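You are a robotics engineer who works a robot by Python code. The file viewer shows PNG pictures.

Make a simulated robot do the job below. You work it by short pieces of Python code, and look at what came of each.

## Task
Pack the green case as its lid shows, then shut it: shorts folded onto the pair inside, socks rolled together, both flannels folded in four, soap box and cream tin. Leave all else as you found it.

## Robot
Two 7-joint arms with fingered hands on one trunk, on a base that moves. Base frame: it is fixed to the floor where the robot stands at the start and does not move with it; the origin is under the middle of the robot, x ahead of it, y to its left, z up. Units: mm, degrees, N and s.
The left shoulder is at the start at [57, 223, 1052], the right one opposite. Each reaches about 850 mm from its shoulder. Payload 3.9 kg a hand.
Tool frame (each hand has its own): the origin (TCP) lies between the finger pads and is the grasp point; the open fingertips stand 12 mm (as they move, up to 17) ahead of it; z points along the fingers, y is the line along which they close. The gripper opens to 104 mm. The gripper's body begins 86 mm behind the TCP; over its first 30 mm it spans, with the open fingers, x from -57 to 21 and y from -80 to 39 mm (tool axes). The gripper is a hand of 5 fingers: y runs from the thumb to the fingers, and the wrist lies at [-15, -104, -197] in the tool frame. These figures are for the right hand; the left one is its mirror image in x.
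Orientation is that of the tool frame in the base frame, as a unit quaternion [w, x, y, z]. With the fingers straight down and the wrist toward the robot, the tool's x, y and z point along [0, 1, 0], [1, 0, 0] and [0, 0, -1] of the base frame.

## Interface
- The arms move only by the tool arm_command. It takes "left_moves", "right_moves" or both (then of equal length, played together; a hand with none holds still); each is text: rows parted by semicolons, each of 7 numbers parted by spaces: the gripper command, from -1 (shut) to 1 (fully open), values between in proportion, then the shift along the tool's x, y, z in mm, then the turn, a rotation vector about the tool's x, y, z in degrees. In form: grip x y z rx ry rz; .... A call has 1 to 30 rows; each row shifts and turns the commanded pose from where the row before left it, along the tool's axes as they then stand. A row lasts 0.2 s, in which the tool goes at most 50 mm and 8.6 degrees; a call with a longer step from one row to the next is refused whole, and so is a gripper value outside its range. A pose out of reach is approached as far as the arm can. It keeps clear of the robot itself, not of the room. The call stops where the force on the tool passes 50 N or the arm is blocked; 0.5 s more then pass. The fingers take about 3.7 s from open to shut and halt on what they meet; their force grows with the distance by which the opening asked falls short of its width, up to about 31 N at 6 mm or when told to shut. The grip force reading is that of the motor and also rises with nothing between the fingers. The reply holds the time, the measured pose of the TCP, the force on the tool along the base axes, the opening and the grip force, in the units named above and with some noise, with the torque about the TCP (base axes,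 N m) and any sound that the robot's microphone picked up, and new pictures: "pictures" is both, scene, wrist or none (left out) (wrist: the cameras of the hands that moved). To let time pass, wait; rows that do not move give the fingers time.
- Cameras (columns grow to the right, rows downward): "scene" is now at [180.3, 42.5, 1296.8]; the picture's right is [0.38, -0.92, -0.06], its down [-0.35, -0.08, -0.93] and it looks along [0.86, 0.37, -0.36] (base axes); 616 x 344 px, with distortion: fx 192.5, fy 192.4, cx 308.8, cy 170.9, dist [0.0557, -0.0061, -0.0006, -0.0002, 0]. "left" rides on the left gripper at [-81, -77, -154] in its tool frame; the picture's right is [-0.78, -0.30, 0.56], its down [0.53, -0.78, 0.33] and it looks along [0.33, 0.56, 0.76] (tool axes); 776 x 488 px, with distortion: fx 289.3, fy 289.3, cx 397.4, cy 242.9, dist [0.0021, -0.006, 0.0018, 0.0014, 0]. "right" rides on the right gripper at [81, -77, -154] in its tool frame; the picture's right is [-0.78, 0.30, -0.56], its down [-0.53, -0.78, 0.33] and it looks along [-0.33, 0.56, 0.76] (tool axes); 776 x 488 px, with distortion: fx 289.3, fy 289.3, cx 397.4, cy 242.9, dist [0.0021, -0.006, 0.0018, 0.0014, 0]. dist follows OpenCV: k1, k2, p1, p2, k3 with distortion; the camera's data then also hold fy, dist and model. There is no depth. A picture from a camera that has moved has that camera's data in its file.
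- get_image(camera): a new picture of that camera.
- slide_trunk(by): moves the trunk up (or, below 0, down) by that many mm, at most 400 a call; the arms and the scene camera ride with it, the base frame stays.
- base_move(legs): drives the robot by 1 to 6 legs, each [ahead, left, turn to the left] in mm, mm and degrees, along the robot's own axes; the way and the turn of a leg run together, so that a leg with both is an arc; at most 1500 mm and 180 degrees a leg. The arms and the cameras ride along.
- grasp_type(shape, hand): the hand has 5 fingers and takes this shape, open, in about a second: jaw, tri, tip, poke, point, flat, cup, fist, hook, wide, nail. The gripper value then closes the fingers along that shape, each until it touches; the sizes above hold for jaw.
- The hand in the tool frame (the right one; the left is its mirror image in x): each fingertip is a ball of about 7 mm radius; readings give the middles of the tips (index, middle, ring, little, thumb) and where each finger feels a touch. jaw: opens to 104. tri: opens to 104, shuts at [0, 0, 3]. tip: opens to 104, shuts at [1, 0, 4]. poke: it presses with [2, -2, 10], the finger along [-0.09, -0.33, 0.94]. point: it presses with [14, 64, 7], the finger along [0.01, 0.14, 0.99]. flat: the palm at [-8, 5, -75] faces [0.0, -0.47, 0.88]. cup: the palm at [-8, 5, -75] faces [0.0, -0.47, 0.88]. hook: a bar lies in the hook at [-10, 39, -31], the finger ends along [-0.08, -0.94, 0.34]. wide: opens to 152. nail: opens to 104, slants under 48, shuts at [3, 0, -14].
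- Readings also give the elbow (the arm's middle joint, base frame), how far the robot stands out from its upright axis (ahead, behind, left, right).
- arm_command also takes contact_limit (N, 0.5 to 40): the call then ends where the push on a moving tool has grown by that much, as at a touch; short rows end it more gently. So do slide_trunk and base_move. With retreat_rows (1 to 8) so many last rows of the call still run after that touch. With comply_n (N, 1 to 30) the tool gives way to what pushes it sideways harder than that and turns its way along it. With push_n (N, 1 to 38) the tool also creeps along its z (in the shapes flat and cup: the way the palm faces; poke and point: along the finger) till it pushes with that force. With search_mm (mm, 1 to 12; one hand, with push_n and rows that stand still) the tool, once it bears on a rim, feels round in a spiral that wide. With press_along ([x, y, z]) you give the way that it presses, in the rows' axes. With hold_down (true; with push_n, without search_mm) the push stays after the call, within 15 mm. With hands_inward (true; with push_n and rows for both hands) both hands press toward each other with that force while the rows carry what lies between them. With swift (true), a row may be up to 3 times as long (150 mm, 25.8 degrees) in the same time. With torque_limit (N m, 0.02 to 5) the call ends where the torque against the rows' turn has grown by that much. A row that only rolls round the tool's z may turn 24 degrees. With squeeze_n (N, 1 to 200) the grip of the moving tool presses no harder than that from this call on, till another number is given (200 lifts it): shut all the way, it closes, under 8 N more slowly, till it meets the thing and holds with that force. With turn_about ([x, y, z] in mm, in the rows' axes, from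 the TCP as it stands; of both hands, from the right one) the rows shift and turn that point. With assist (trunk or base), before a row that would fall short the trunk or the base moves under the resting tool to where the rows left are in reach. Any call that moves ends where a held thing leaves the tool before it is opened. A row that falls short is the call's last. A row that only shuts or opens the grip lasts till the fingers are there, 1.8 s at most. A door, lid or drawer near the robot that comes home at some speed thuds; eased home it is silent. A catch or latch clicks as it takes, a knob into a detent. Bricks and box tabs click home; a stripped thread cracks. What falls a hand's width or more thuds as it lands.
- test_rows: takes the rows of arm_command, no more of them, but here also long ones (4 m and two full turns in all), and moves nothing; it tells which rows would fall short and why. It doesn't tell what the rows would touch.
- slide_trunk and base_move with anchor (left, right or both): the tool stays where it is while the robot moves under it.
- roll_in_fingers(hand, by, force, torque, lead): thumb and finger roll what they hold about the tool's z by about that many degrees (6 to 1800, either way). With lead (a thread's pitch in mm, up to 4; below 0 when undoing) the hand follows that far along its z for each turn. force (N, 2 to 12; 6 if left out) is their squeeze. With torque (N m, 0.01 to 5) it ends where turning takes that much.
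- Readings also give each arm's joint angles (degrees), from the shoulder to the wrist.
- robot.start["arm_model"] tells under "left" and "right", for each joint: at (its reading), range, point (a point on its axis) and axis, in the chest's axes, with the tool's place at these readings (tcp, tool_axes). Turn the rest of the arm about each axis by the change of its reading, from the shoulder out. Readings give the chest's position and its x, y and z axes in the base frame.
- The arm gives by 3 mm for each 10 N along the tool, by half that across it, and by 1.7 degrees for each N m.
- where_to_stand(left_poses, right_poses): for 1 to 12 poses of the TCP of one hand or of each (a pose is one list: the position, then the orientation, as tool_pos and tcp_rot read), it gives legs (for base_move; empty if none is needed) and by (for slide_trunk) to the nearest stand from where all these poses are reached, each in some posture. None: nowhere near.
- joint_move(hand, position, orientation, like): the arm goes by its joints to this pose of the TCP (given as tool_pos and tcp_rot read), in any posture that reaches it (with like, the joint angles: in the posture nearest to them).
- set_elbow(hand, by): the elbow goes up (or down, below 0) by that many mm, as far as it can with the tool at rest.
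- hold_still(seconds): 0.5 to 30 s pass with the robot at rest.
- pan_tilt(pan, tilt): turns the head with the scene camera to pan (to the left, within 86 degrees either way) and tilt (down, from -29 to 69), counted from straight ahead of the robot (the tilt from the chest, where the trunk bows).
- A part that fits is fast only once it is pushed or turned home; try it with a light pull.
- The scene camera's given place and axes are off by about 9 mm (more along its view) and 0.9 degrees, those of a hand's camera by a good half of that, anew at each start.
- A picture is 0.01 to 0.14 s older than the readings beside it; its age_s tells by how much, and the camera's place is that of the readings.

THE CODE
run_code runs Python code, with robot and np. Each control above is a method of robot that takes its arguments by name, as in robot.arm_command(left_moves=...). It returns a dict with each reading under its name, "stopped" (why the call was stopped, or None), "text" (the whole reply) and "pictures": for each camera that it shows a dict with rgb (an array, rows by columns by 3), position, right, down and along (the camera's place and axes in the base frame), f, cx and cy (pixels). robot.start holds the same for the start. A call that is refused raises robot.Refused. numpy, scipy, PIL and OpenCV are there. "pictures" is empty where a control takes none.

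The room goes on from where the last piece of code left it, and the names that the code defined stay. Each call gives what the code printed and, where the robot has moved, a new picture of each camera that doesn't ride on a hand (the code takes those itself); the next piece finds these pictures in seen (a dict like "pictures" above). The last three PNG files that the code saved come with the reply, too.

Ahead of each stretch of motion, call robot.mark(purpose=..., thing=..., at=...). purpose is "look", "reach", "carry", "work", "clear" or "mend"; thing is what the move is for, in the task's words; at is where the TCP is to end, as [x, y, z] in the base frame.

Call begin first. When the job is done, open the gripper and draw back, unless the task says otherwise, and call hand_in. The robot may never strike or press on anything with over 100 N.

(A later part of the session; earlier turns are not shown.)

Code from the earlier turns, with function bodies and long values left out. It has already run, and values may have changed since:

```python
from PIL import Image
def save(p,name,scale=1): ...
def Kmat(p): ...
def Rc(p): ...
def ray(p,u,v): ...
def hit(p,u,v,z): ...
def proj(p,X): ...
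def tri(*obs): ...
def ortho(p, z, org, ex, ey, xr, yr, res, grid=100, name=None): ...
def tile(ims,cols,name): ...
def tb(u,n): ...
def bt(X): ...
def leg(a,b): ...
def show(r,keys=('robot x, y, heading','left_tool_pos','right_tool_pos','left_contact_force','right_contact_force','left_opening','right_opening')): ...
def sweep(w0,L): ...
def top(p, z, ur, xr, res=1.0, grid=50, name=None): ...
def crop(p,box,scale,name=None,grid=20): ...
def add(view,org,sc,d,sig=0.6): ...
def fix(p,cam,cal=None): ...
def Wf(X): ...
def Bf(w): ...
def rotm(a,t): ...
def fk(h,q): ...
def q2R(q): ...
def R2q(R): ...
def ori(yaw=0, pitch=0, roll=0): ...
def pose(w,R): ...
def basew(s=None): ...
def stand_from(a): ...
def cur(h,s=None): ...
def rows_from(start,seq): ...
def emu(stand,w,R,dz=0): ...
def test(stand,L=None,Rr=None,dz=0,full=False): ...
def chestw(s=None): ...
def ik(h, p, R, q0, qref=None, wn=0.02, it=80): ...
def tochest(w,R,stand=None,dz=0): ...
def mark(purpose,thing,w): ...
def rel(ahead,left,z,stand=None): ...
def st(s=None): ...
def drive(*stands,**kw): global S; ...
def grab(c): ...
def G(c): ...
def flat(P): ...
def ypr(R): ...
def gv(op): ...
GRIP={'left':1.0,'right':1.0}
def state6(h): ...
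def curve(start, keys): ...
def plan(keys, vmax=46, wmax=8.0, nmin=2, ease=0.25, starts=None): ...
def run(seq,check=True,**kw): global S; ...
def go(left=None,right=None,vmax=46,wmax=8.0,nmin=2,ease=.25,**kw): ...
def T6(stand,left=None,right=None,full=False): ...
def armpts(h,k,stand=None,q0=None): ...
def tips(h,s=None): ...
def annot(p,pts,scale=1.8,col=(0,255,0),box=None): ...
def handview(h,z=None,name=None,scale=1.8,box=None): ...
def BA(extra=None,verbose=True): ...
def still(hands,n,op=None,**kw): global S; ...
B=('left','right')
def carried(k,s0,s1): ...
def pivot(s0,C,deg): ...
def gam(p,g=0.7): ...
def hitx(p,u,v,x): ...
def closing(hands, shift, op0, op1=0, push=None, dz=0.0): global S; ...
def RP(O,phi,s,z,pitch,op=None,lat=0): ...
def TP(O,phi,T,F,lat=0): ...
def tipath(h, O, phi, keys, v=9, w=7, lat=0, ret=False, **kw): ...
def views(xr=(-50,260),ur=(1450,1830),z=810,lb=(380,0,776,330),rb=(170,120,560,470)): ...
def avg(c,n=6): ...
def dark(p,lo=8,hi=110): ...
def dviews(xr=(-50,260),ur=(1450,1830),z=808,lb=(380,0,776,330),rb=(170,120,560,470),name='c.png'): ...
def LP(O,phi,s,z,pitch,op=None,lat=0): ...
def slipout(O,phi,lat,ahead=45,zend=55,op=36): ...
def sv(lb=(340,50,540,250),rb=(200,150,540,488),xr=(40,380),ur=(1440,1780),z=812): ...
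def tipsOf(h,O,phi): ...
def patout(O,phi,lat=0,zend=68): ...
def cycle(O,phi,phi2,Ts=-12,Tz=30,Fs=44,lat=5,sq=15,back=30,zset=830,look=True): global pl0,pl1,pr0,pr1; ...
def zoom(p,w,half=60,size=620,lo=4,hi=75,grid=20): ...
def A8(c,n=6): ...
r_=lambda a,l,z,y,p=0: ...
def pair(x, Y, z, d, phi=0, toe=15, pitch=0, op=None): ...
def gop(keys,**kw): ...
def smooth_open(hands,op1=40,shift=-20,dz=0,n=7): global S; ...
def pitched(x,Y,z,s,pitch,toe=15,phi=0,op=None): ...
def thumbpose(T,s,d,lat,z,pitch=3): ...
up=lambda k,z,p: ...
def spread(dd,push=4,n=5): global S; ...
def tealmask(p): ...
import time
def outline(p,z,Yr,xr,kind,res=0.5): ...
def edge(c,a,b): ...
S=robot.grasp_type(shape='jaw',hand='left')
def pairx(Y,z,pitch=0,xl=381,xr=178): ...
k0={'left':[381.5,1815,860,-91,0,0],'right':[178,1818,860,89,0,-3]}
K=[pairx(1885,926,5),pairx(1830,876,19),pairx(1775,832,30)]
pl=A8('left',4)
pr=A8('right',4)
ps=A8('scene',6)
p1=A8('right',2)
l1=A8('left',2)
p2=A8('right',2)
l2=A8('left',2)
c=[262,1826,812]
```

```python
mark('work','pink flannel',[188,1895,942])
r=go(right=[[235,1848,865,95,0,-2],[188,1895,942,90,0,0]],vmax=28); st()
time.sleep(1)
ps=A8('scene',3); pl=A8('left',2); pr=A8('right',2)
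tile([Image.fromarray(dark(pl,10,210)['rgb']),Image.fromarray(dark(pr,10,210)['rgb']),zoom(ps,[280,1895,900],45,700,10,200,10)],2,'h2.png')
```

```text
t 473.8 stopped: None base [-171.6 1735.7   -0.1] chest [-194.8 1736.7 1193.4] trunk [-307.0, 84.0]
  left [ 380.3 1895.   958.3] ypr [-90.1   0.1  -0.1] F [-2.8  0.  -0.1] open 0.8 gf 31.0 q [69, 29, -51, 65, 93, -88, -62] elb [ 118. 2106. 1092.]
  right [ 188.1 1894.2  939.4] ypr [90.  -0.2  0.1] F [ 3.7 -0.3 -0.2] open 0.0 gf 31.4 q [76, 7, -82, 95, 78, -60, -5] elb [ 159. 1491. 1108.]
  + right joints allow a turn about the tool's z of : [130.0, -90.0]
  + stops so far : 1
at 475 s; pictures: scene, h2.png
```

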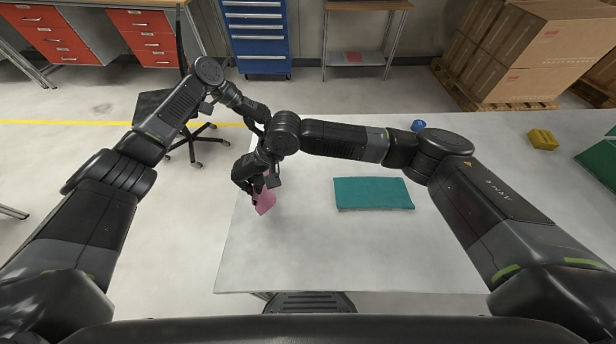

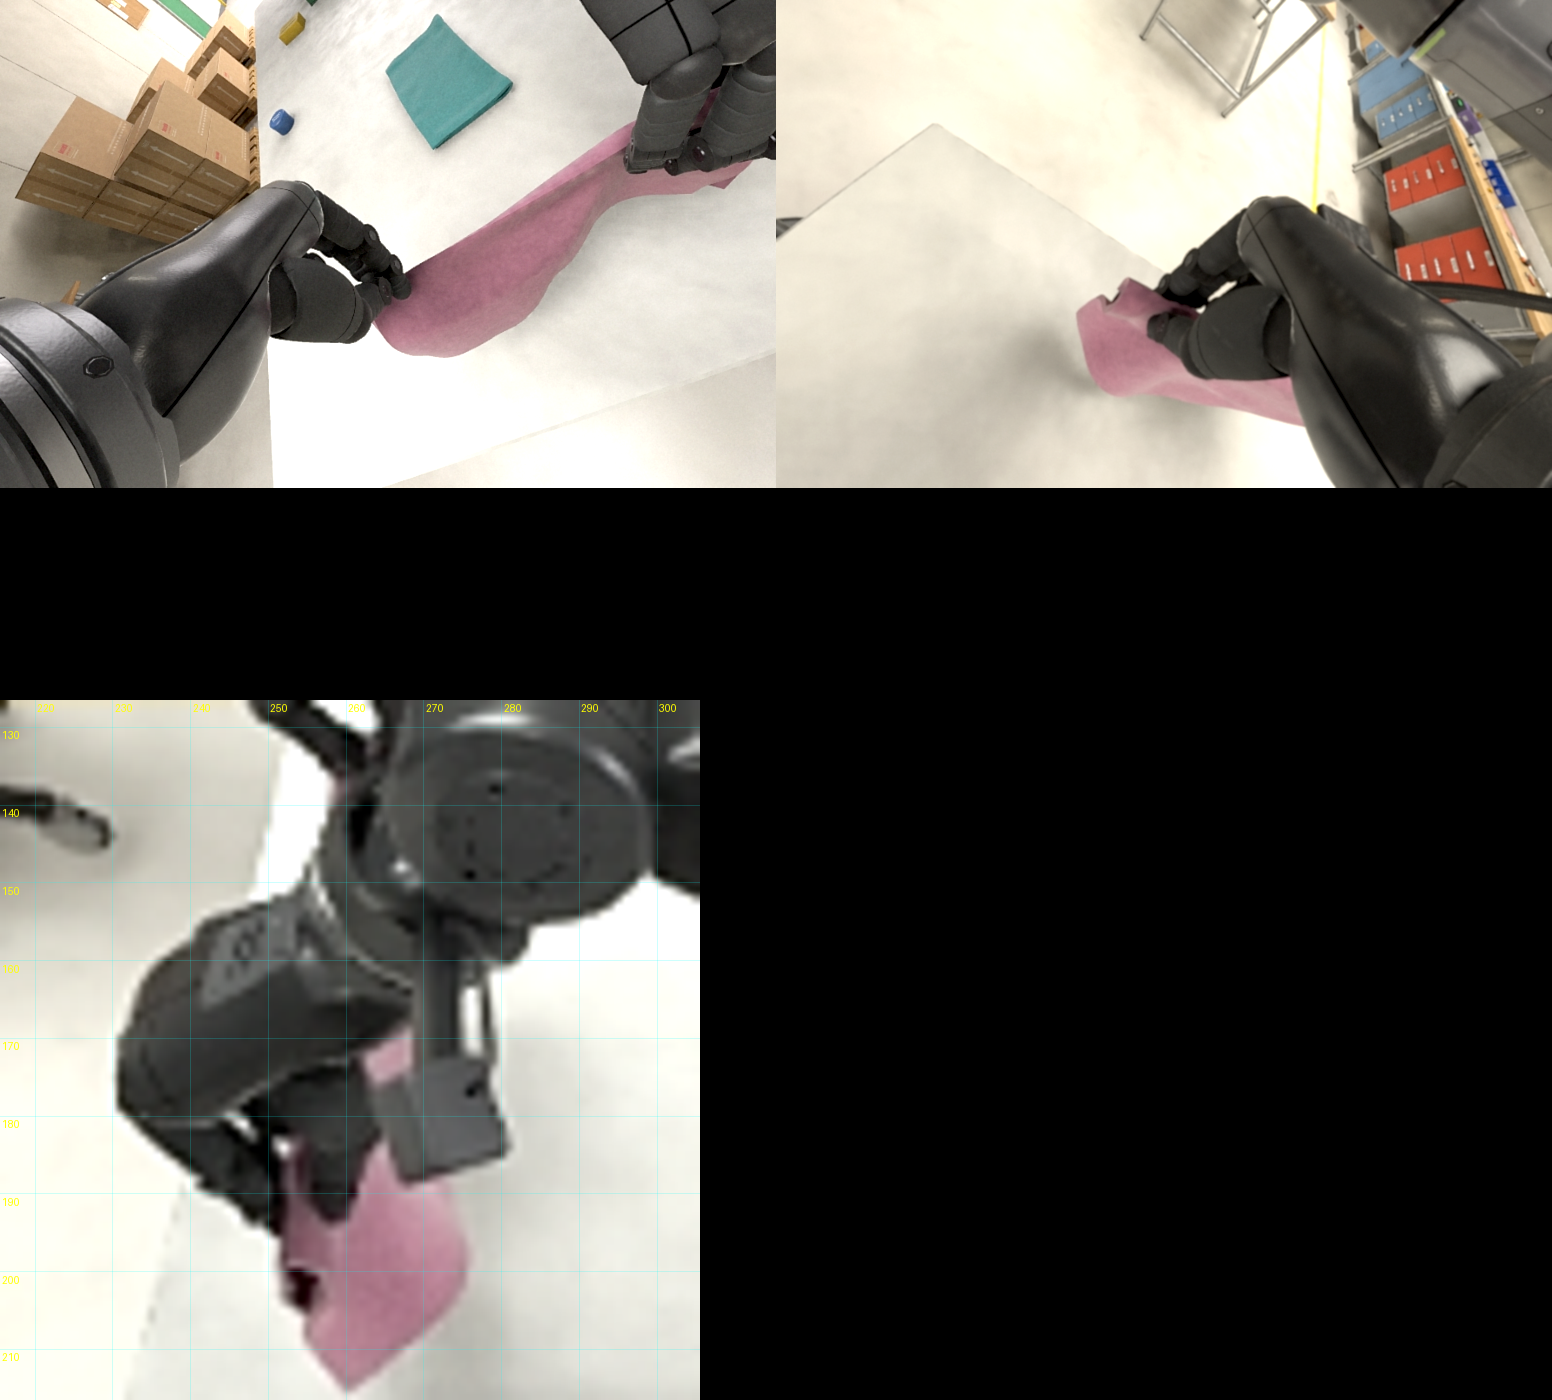

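```python
mark('work','pink flannel',[285,1785,832])
kL=[[380,1886,930,-90,-5,0],[380,1830,877,-90,-19,0],[380,1772,832,-90,-28,0]]
kR=[[190,1886,912,90,5,0],[190,1838,866,90,17,0],[191,1790,831,90,26,0]]
r=go(left=kL,right=kR,vmax=30); st()
ps=A8('scene',4); pl=A8('left',2); pr=A8('right',2)
tile([Image.fromarray(dark(pl,10,210)['rgb']),Image.fromarray(dark(pr,10,210)['rgb'])],2,'h2.png')
tile([top(dark(p,5,220),806,(1680,1980),(130,440),0.5,20) for p in (ps,pl,pr)],3,'t3.png')
```

```text
t 476.8 stopped: None base [-171.6 1735.7   -0.1] chest [-195.1 1734.6 1192.9] trunk [-307.0, 84.0]
  left [ 380.8 1770.6  831.5] ypr [-89.8 -28.4   0. ] F [-2.1 -0.8  0.1] open 0.8 gf 31.0 q [70, 1, -70, 44, 68, -82, -51] elb [ 150. 1949. 1079.]
  right [ 191.  1789.   830.8] ypr [89.9 26.3  0.1] F [ 2.9 -0.4  1.1] open 0.0 gf 30.7 q [48, 33, -75, 99, 100, -34, -55] elb [  54. 1349. 1000.]
  + left joints allow a turn about the tool's z of : [10.0, -130.0]
  + right joints allow a turn about the tool's z of : [10.0, -160.0]
  + stops so far : 1
at 477 s; pictures: scene, h2.png, t3.png
```

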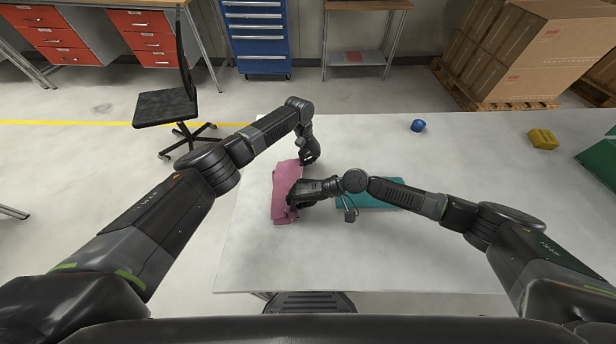

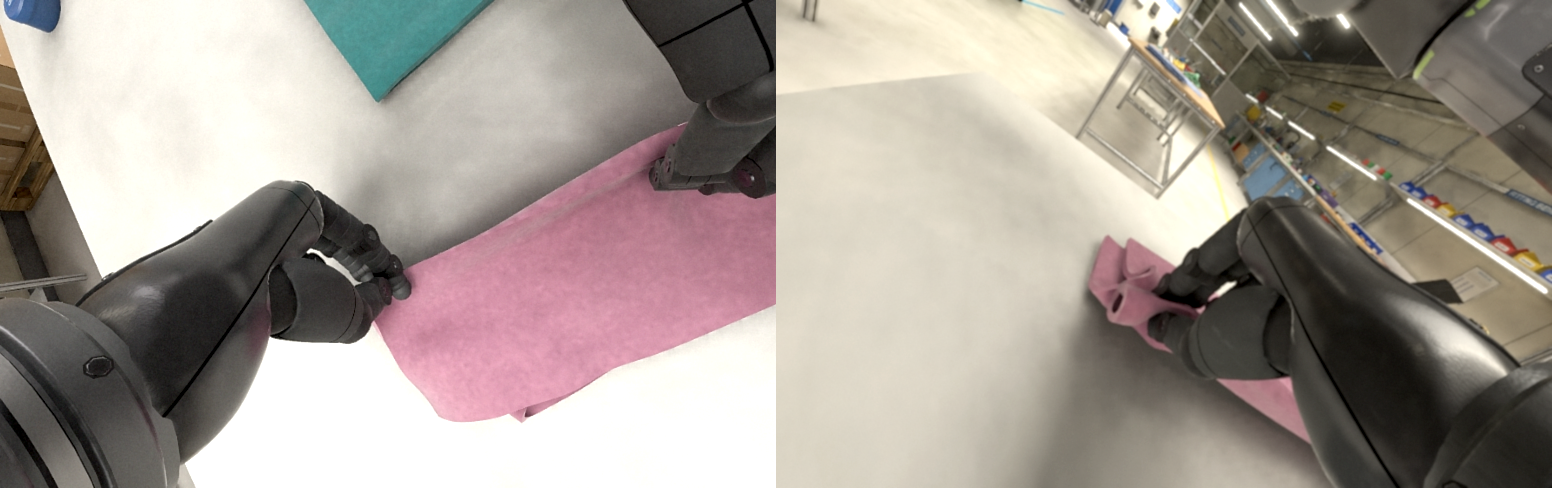

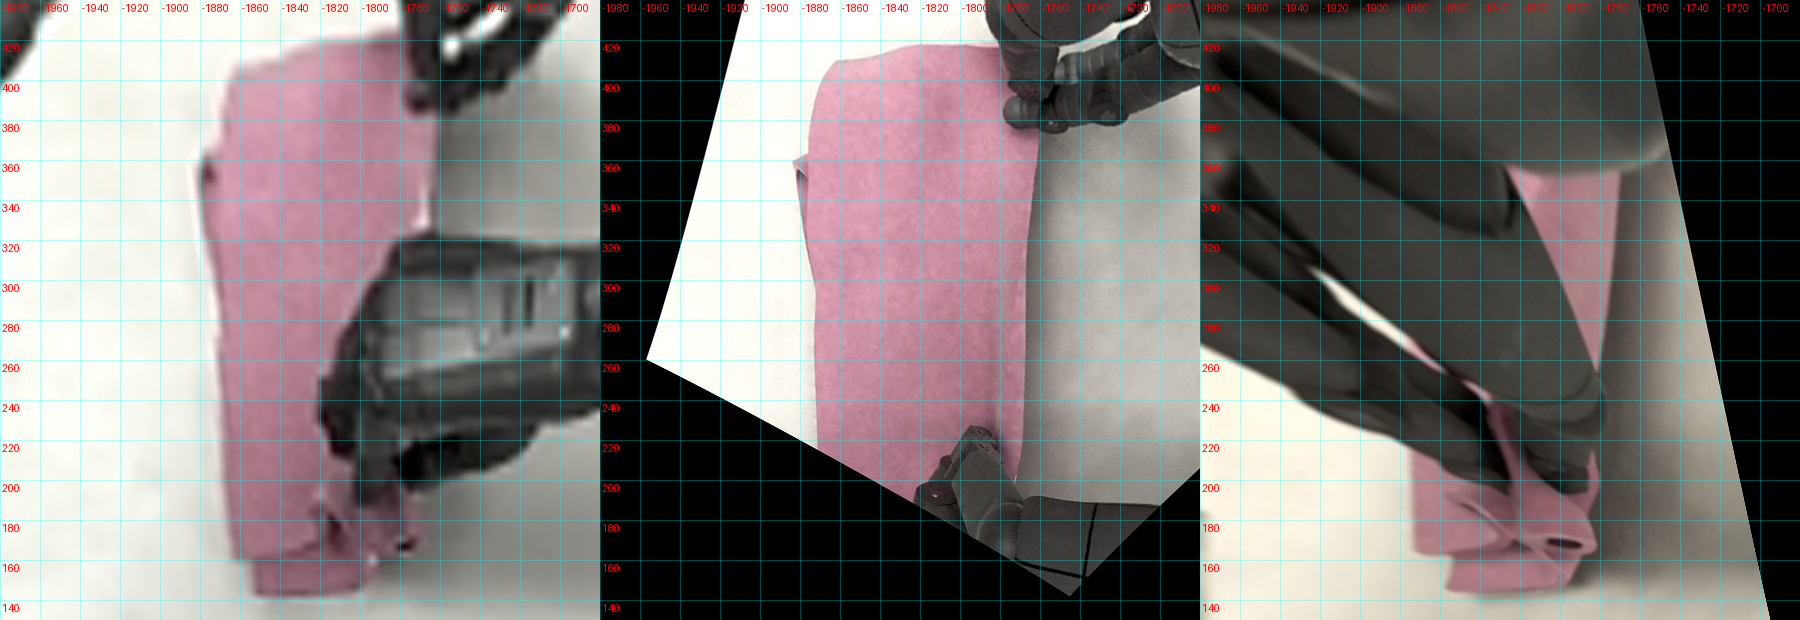

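```python
pl=A8('left',10); pr=A8('right',8); ps=A8('scene',12)
tile([crop(dark(pl,40,200),(400,330,640,450),4.5,grid=20),crop(dark(pr,30,200),(300,225,420,355),5,grid=20),crop(dark(ps,30,200),(262,152,312,232),9,grid=10)],2,'z2.png')
```

```text
at 477 s; pictures: none, as the robot has not moved
```

View /z2.png

```text
The path /z2.png does not exist. Please provide a valid path.
```

```python
import os; print(os.getcwd())
CNT=[0]
def nm():
    CNT[0]+=1; return f'v{CNT[0]}.png'
tile([crop(dark(pl,40,200),(400,330,640,450),4.5,grid=20),crop(dark(pr,30,200),(300,225,420,355),5,grid=20),crop(dark(ps,30,200),(262,152,312,232),9,grid=10)],2,nm())
```

```text
/workdir/runs/start0
at 477 s; pictures: none, as the robot has not moved
```

View /workdir/runs/start0/v1.png

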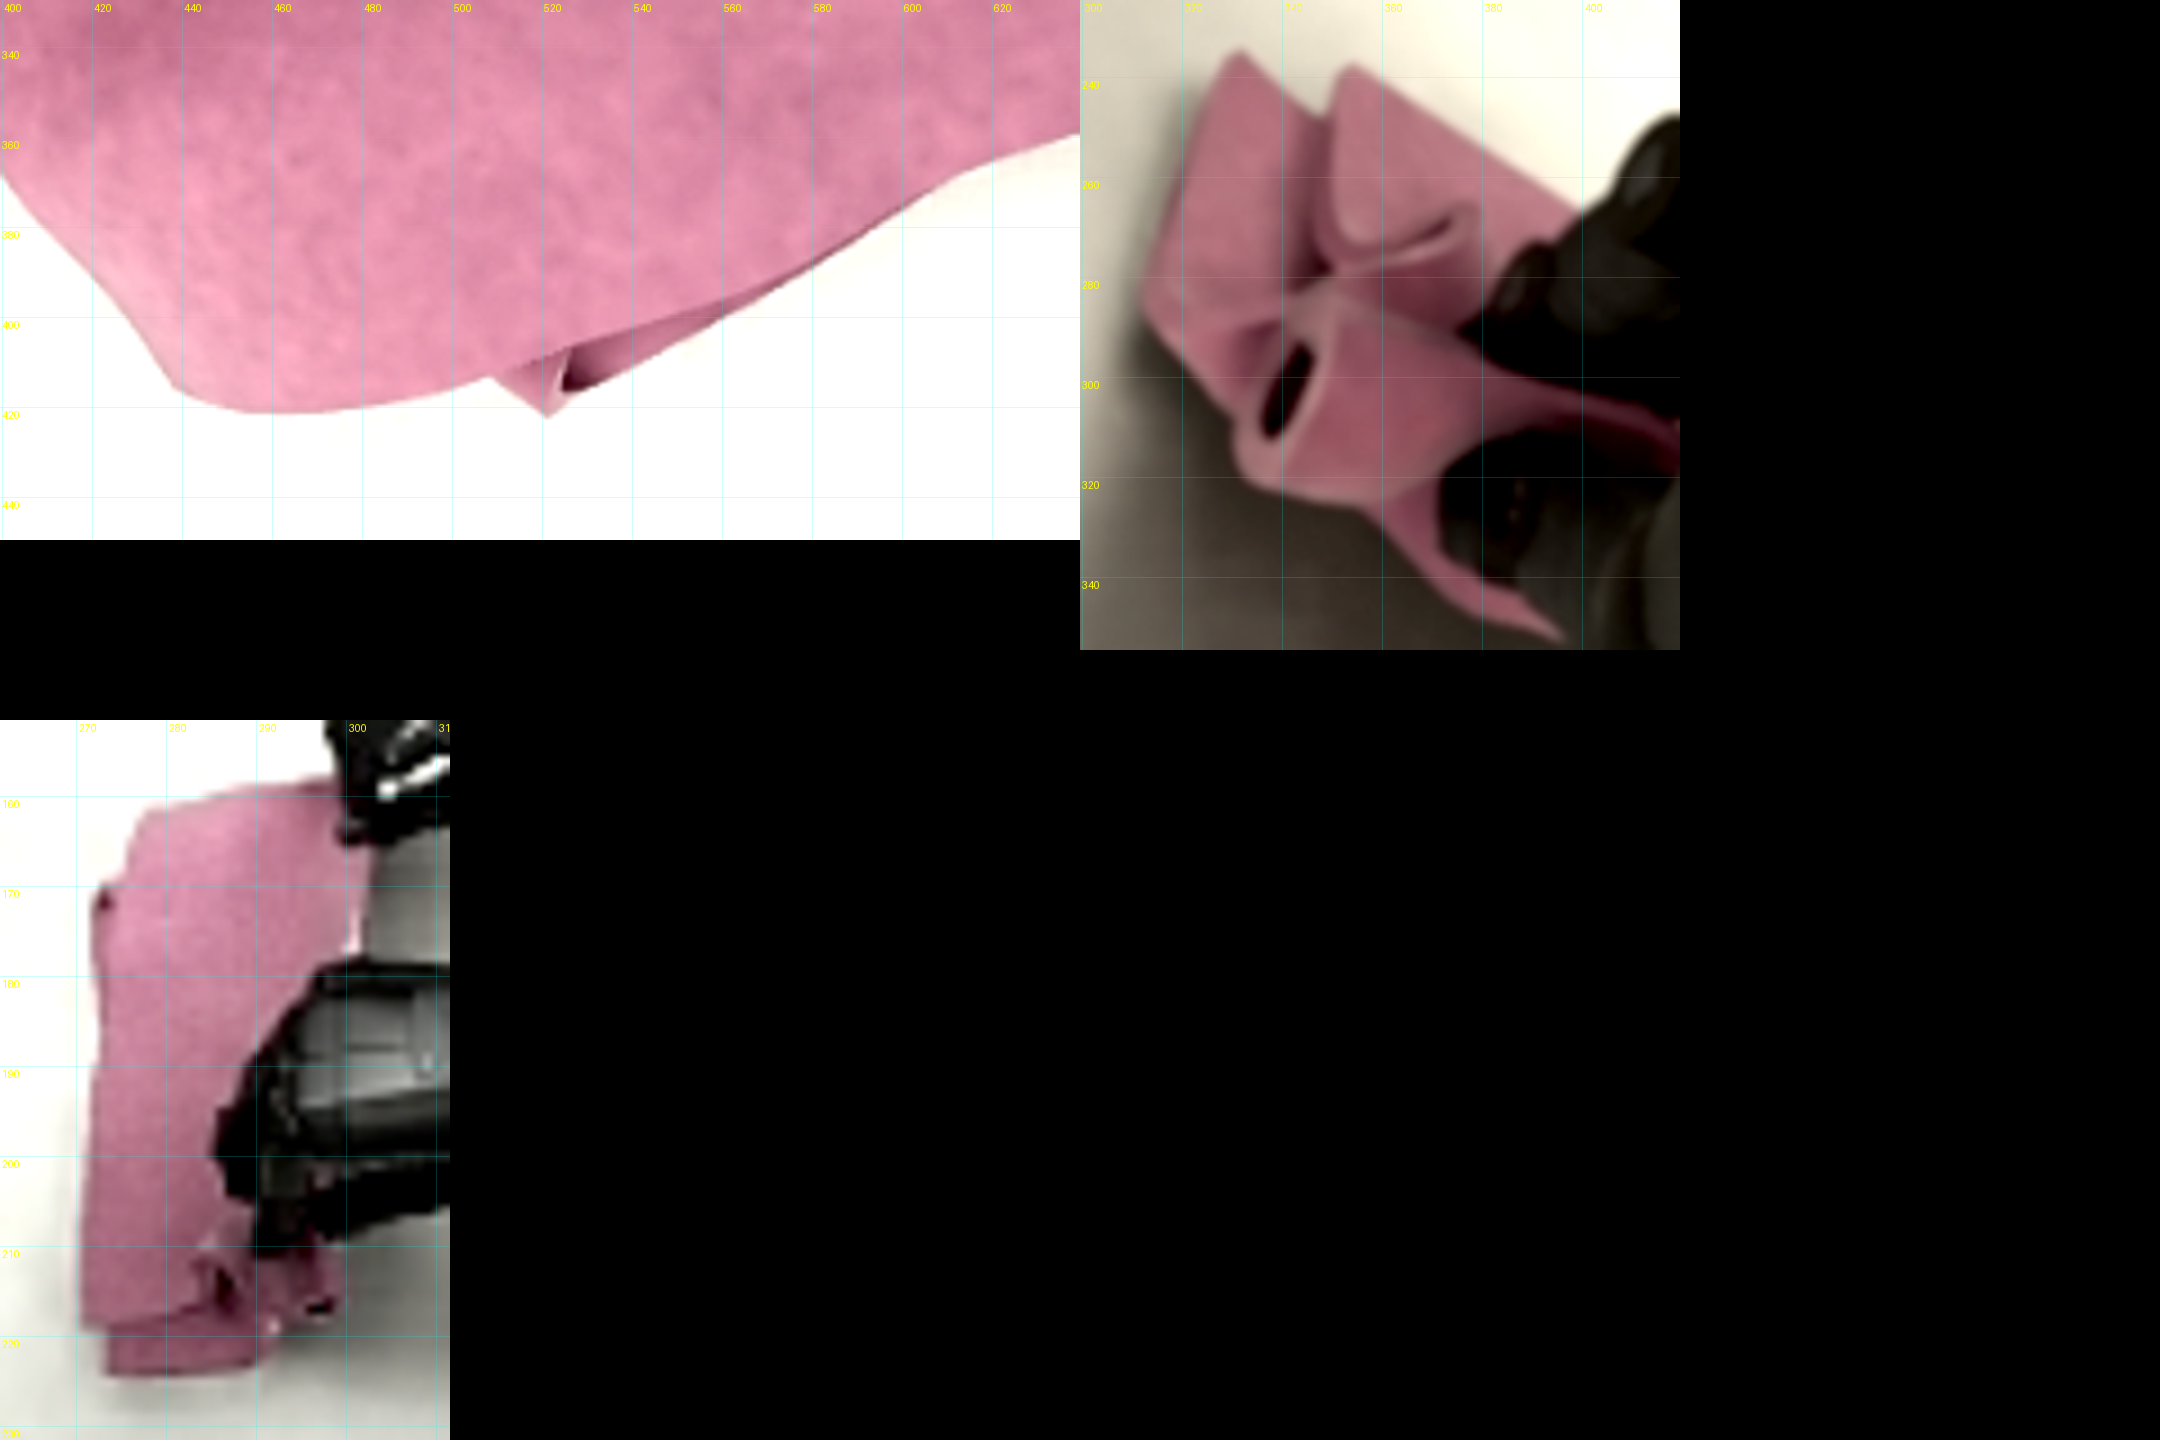

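```python
mark('mend','pink flannel',[288,1785,955])
r=go(left=[[380,1782,880,-90,-14,2],[380,1782,968,-90,0,4]],right=[[192,1792,872,90,13,8],[194,1782,950,90,0,20]],vmax=40); st()
time.sleep(1.5)
ps=A8('scene',3); pl=A8('left',2); pr=A8('right',2)
tile([Image.fromarray(dark(pl,10,210)['rgb']),Image.fromarray(dark(pr,10,210)['rgb']),zoom(ps,[280,1782,900],45,480,10,200,10)],2,nm())
```

```text
t 479.1 stopped: None base [-171.6 1735.7   -0.1] chest [-194.8 1735.5 1193. ] trunk [-307.0, 84.0]
  left [ 379.8 1784.2  968.5] ypr [-90.    0.1   4. ] F [ 0.1  0.2 -0.7] open 0.8 gf 31.0 q [70, 20, -53, 69, 85, -81, -52] elb [ 137. 2053. 1086.]
  right [ 193.1 1784.1  949.3] ypr [89.9 -0.3 20.1] F [1.3 0.5 0.4] open 0.0 gf 31.7 q [76, 22, -80, 92, 106, -67, -20] elb [ 143. 1408. 1111.]
  + left joints allow a turn about the tool's z of : [50.0, -110.0]
  + right joints allow a turn about the tool's z of : [180.0, -50.0]
  + stops so far : 1
at 481 s; pictures: scene, v2.png
```

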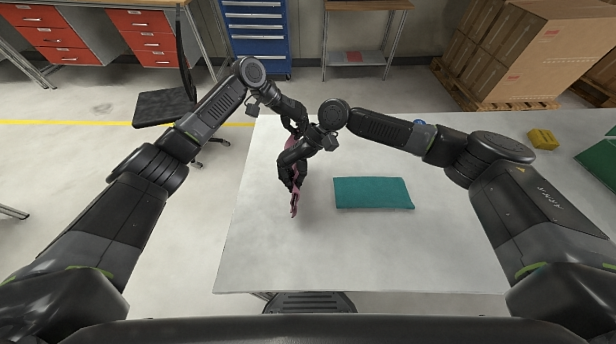

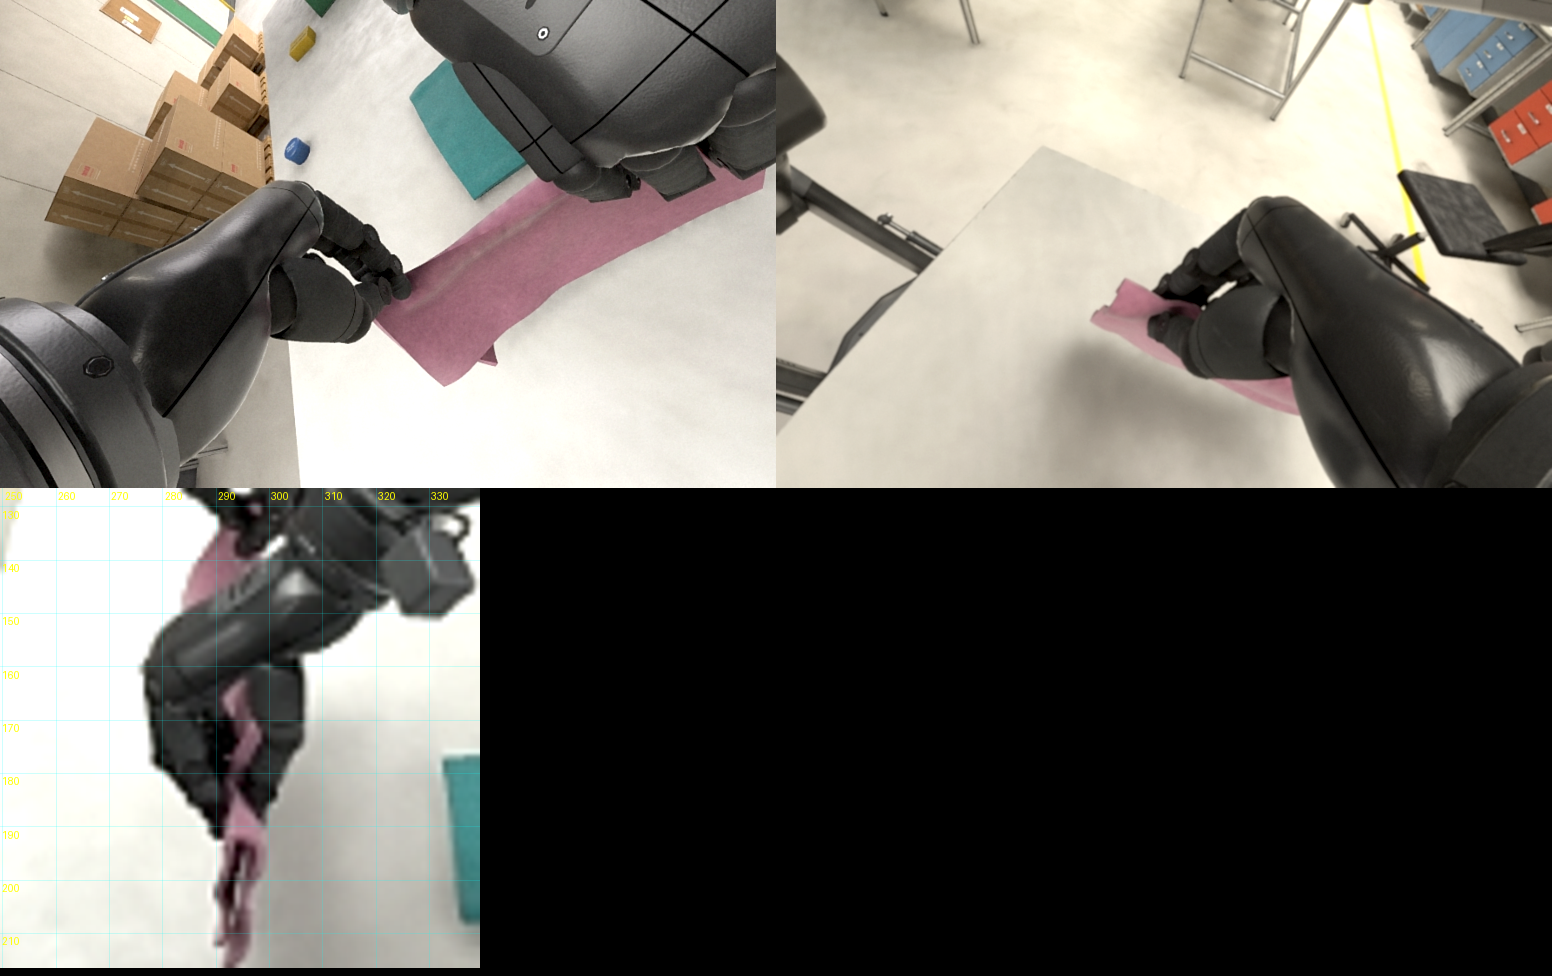

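```python
time.sleep(2)
pl=A8('left',4); ps=A8('scene',6); pr=A8('right',4)
tile([crop(dark(pl,30,200),(400,290,560,400),6,grid=20),crop(dark(ps,30,200),(272,122,322,222),7,grid=10)],2,nm())
# far-end geometry: rays of the two corners cut with the plane of the fold
for uv in ((445,386),(496,364),(480,360)):
    o=Wf(pl['position']); d=Wf(np.array(pl['position'])+ray(pl,*uv))-o
    print(uv,[np.round(o+d*(z-o[2])/d[2]) for z in (850,840,830)])
```

```text
(445, 386) [array([ 430., 1830.,  850.]), array([ 436., 1829.,  840.]), array([ 441., 1827.,  830.])]
(496, 364) [array([ 377., 1830.,  850.]), array([ 380., 1829.,  840.]), array([ 383., 1828.,  830.])]
(480, 360) [array([ 388., 1822.,  850.]), array([ 392., 1821.,  840.]), array([ 396., 1819.,  830.])]
at 481 s; pictures: v3.png
```

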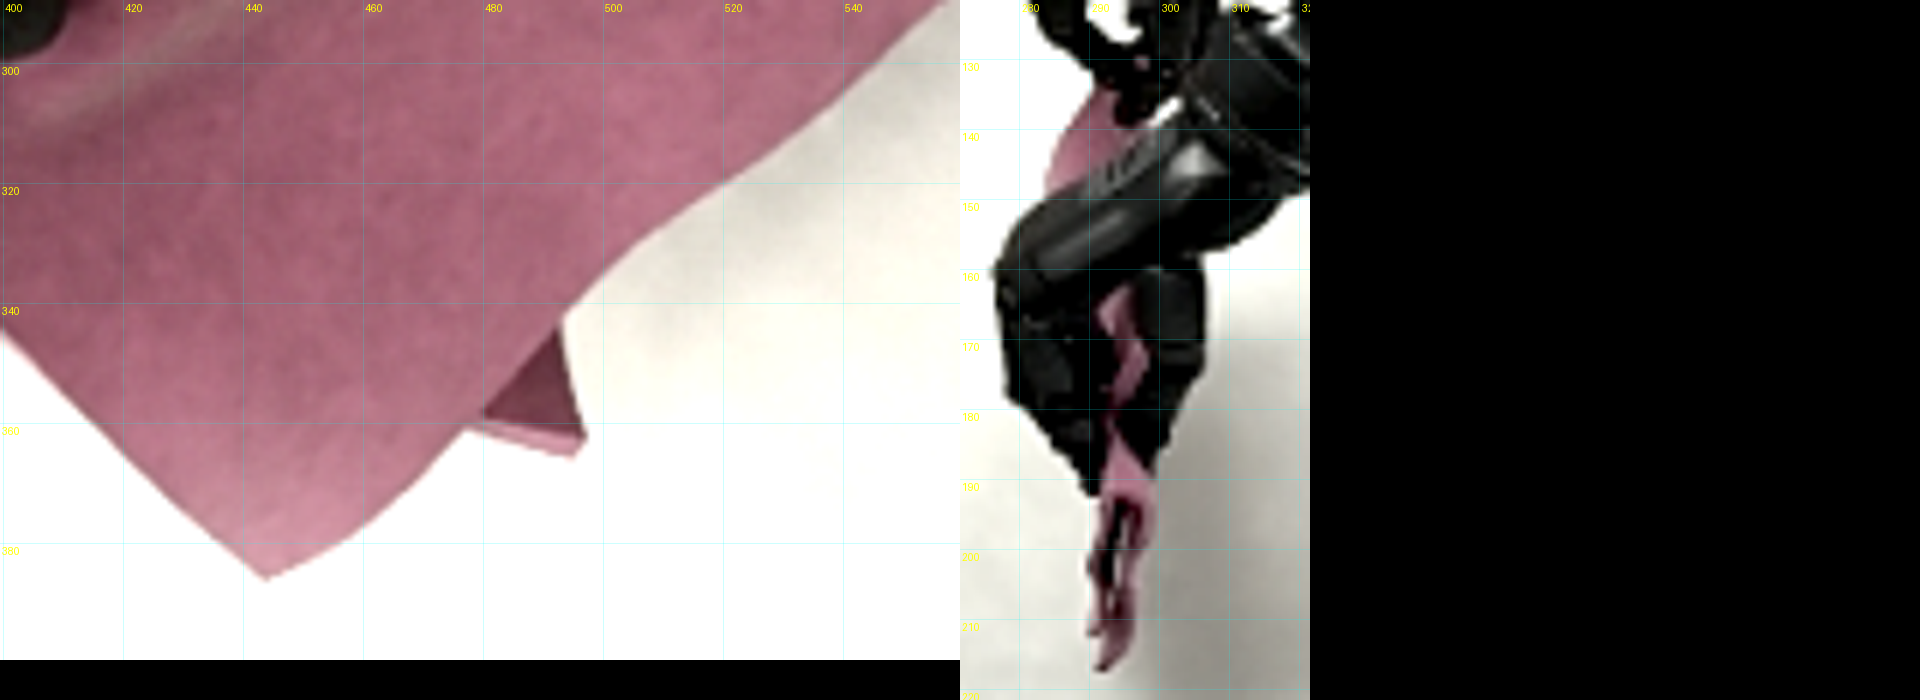

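```python
mark('mend','pink flannel',[290,1893,975])
D=np.cumsum([[4,18,35],[8,22,35],[-12,22,-65],[12,22,65],[-12,18,-62],[0,8,0],[0,0,0]],axis=0)
seq={}
for h in B:
    p,R=cur(h); off=np.array([6,0,0]) if h=='right' else np.zeros(3)
    seq[h]=[(p+d+off,R,GRIP[h]) for d in D]
r=run(seq,check=False,swift=True); st()
time.sleep(2.5)
ps=A8('scene',2); pl=A8('left',2); pr=A8('right',2)
tile([Image.fromarray(dark(pl,10,210)['rgb']),Image.fromarray(dark(pr,10,210)['rgb']),zoom(ps,[280,1893,900],45,480,10,200,10)],2,nm())
```

```text
t 482.5 stopped: None base [-171.6 1735.7   -0.1] chest [-194.7 1736.5 1191.9] trunk [-307.0, 84.0]
  left [ 379.7 1894.3  976. ] ypr [-90.    0.2   4. ] F [ 0.1  0.5 -0.3] open 0.8 gf 31.1 q [68, 31, -49, 70, 91, -86, -60] elb [ 112. 2115. 1090.]
  right [ 198.9 1894.2  957.2] ypr [89.9 -0.3 20.1] F [0.7 0.4 0.2] open 0.0 gf 31.1 q [78, 4, -80, 77, 105, -66, -17] elb [ 163. 1510. 1118.]
  + left joints allow a turn about the tool's z of : [70.0, -100.0]
  + right joints allow a turn about the tool's z of : [130.0, -50.0]
  + stops so far : 1
at 485 s; pictures: scene, v4.png
```

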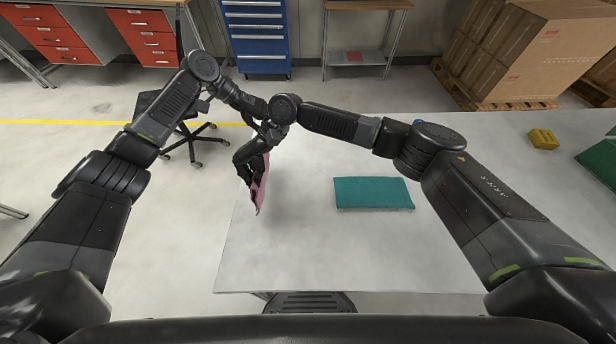

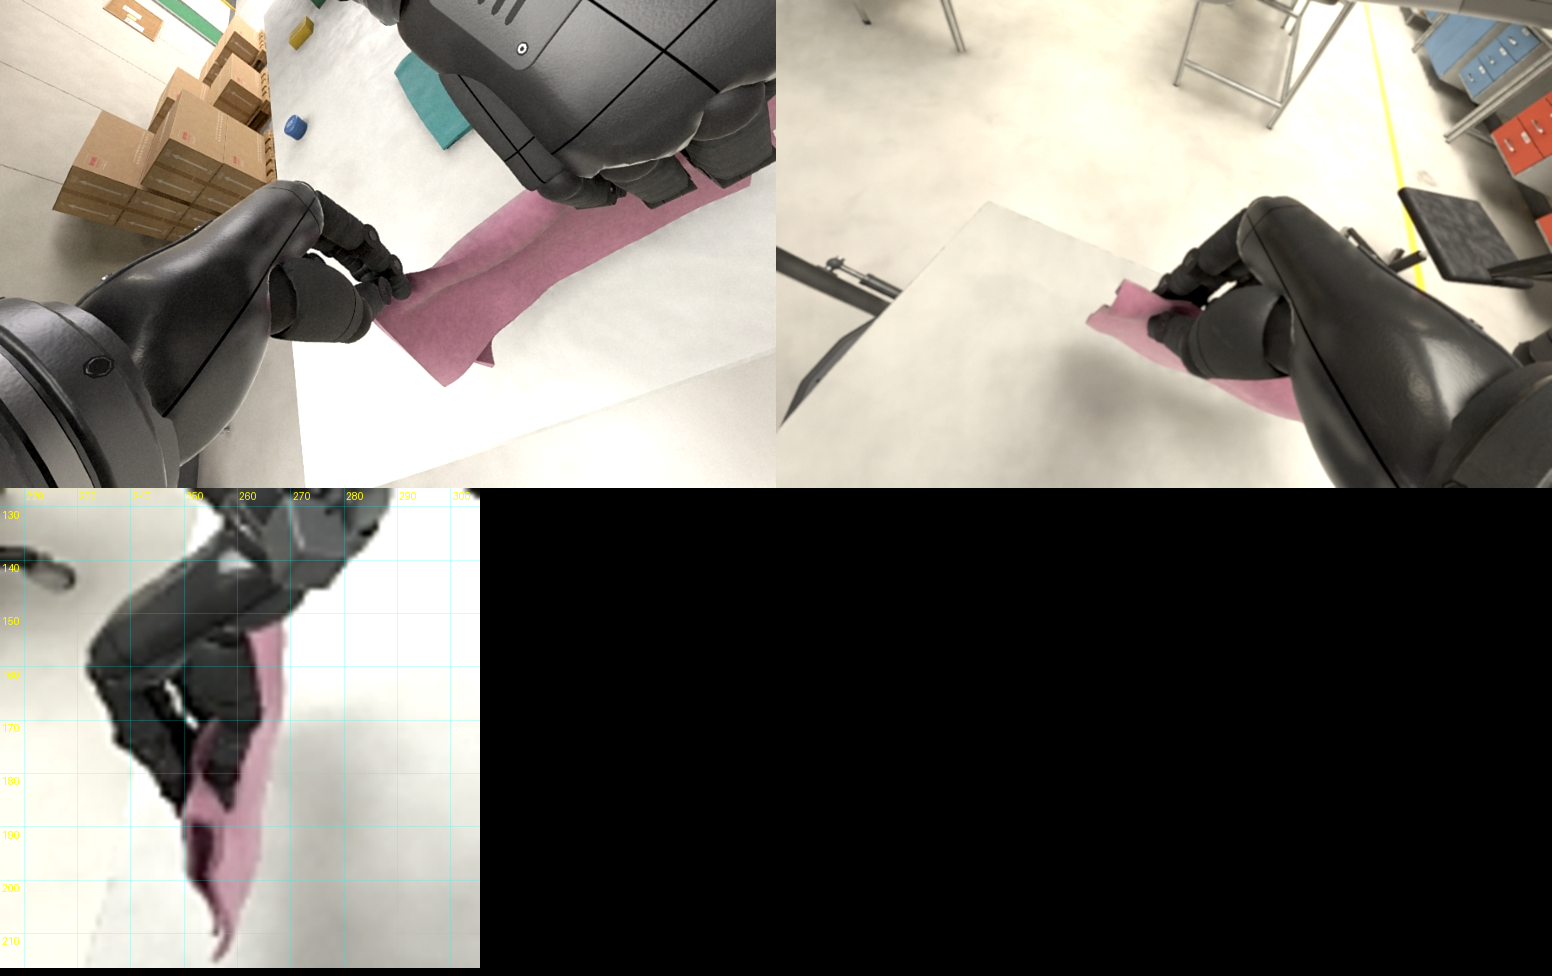

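```python
mark('mend','pink flannel',[255,1885,918])
r=go(left=[[392,1894,945,-90,0,4],[385,1893,924,-90,0,4],[335,1886,918,-90,-2,4]],right=[[206,1894,928,90,0,20],[199,1893,908,90,0,20],[149,1886,903,90,2,20]],vmax=20); st()
ps=A8('scene',3); pl=A8('left',3); pr=A8('right',2)
tile([Image.fromarray(dark(pl,10,210)['rgb']),Image.fromarray(dark(pr,10,210)['rgb']),crop(dark(pl,30,200),(390,280,570,400),4,grid=20),zoom(ps,[250,1886,860],45,480,10,200,10)],2,nm())
```

```text
t 487.8 stopped: None base [-171.6 1735.7   -0.1] chest [-195.1 1736.9 1192.6] trunk [-307.0, 84.0]
  left [ 335.8 1886.5  917.2] ypr [-89.9  -1.7   4.3] F [-0.1  0.  -0.3] open 0.8 gf 30.5 q [60, 36, -51, 83, 88, -80, -56] elb [  81. 2138. 1057.]
  right [ 149.5 1886.3  903.5] ypr [90.   1.9 19.8] F [1.  0.1 0.4] open 0.0 gf 31.2 q [72, 9, -85, 89, 98, -57, -13] elb [ 151. 1482. 1083.]
  + left joints allow a turn about the tool's z of : [120.0, -100.0]
  + right joints allow a turn about the tool's z of : [150.0, -50.0]
  + stops so far : 1
at 488 s; pictures: scene, v5.png
```

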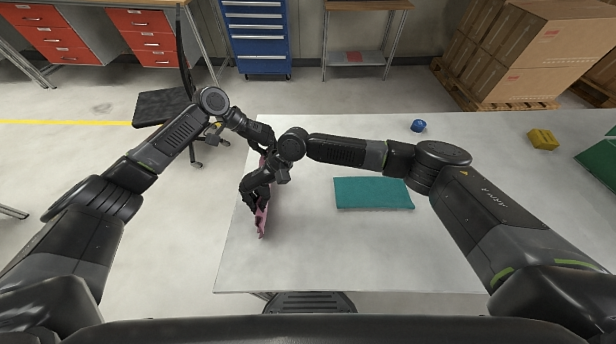

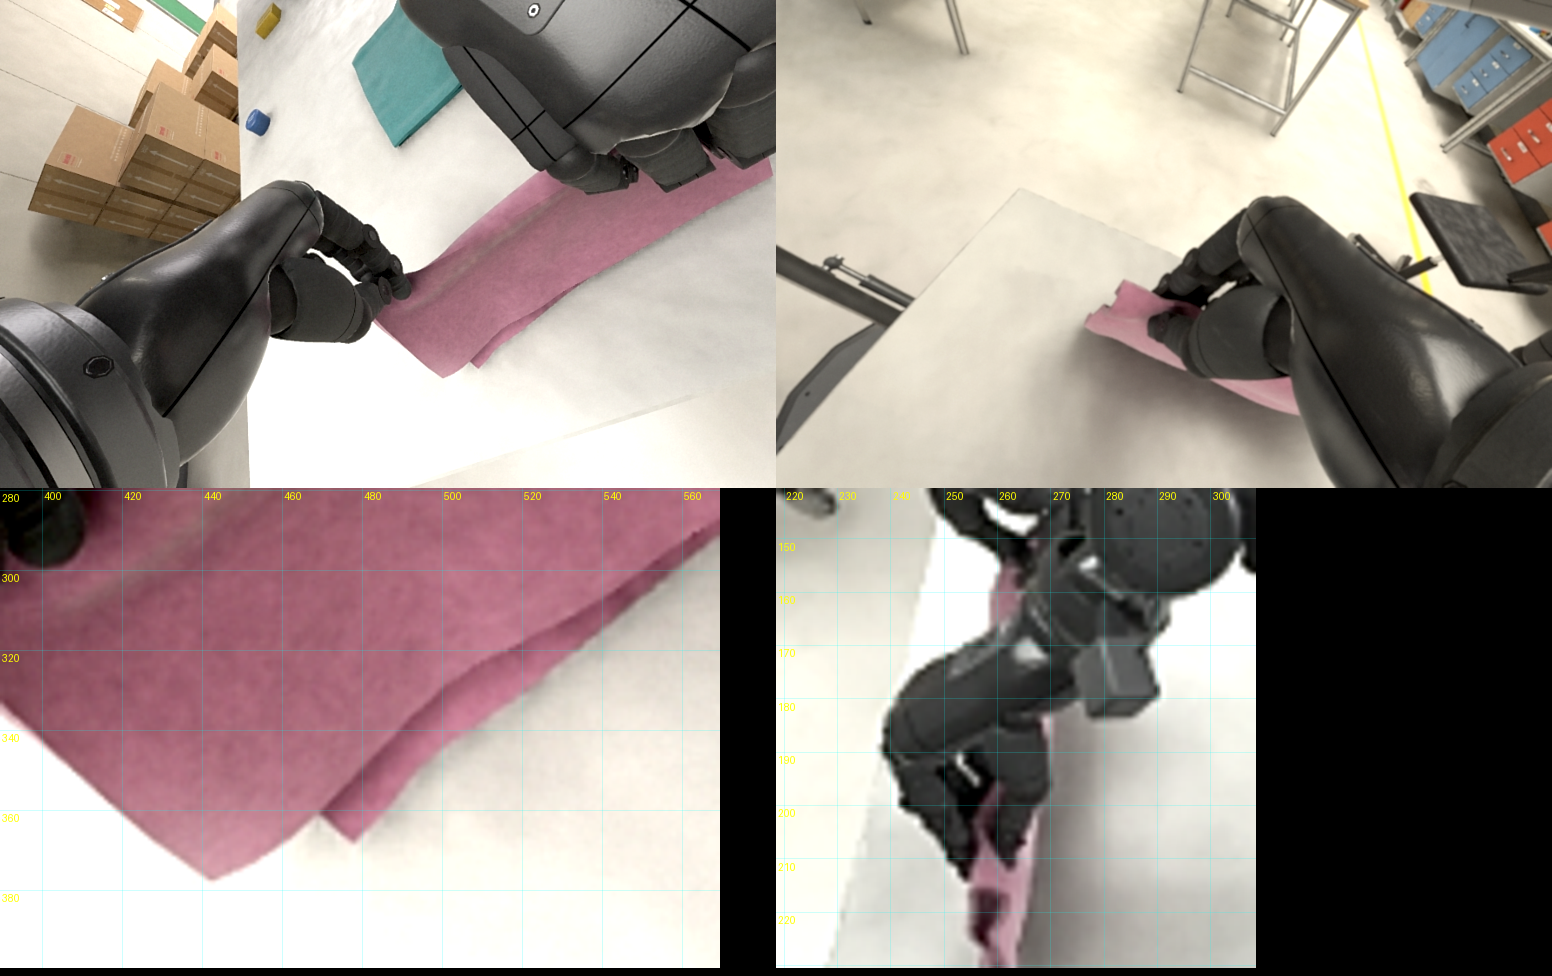

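```python
mark('work','pink flannel',[240,1785,832])
kL=[[334,1838,876,-90,-12,2],[333,1776,831,-90,-22,0]]
kR=[[147,1843,866,90,15,13],[146,1792,831,90,24,7]]
r=go(left=kL,right=kR,vmax=26); st()
ps=A8('scene',4); pl=A8('left',2); pr=A8('right',2)
tile([Image.fromarray(dark(pl,10,210)['rgb']),Image.fromarray(dark(pr,10,210)['rgb'])],2,nm())
tile([top(dark(p,5,220),806,(1680,1980),(90,400),0.5,20) for p in (ps,pl,pr)],3,nm())
```

```text
t 490.7 stopped: None base [-171.6 1735.7   -0.1] chest [-195.5 1734.9 1193.3] trunk [-307.0, 84.0]
  left [ 332.1 1775.4  831.2] ypr [-90.5 -22.   -0.3] F [-0.  -0.7 -0.3] open 0.8 gf 30.8 q [64, 12, -67, 67, 69, -82, -43] elb [ 132. 2012. 1048.]
  right [ 146.1 1791.6  830.6] ypr [90.2 24.   7.2] F [ 1.  -0.3  1.4] open 0.0 gf 31.1 q [49, 34, -79, 103, 100, -36, -48] elb [  56. 1347. 1006.]
  + left joints allow a turn about the tool's z of : [40.0, -110.0]
  + right joints allow a turn about the tool's z of : [10.0, -160.0]
  + stops so far : 1
at 491 s; pictures: scene, v6.png, v7.png
```

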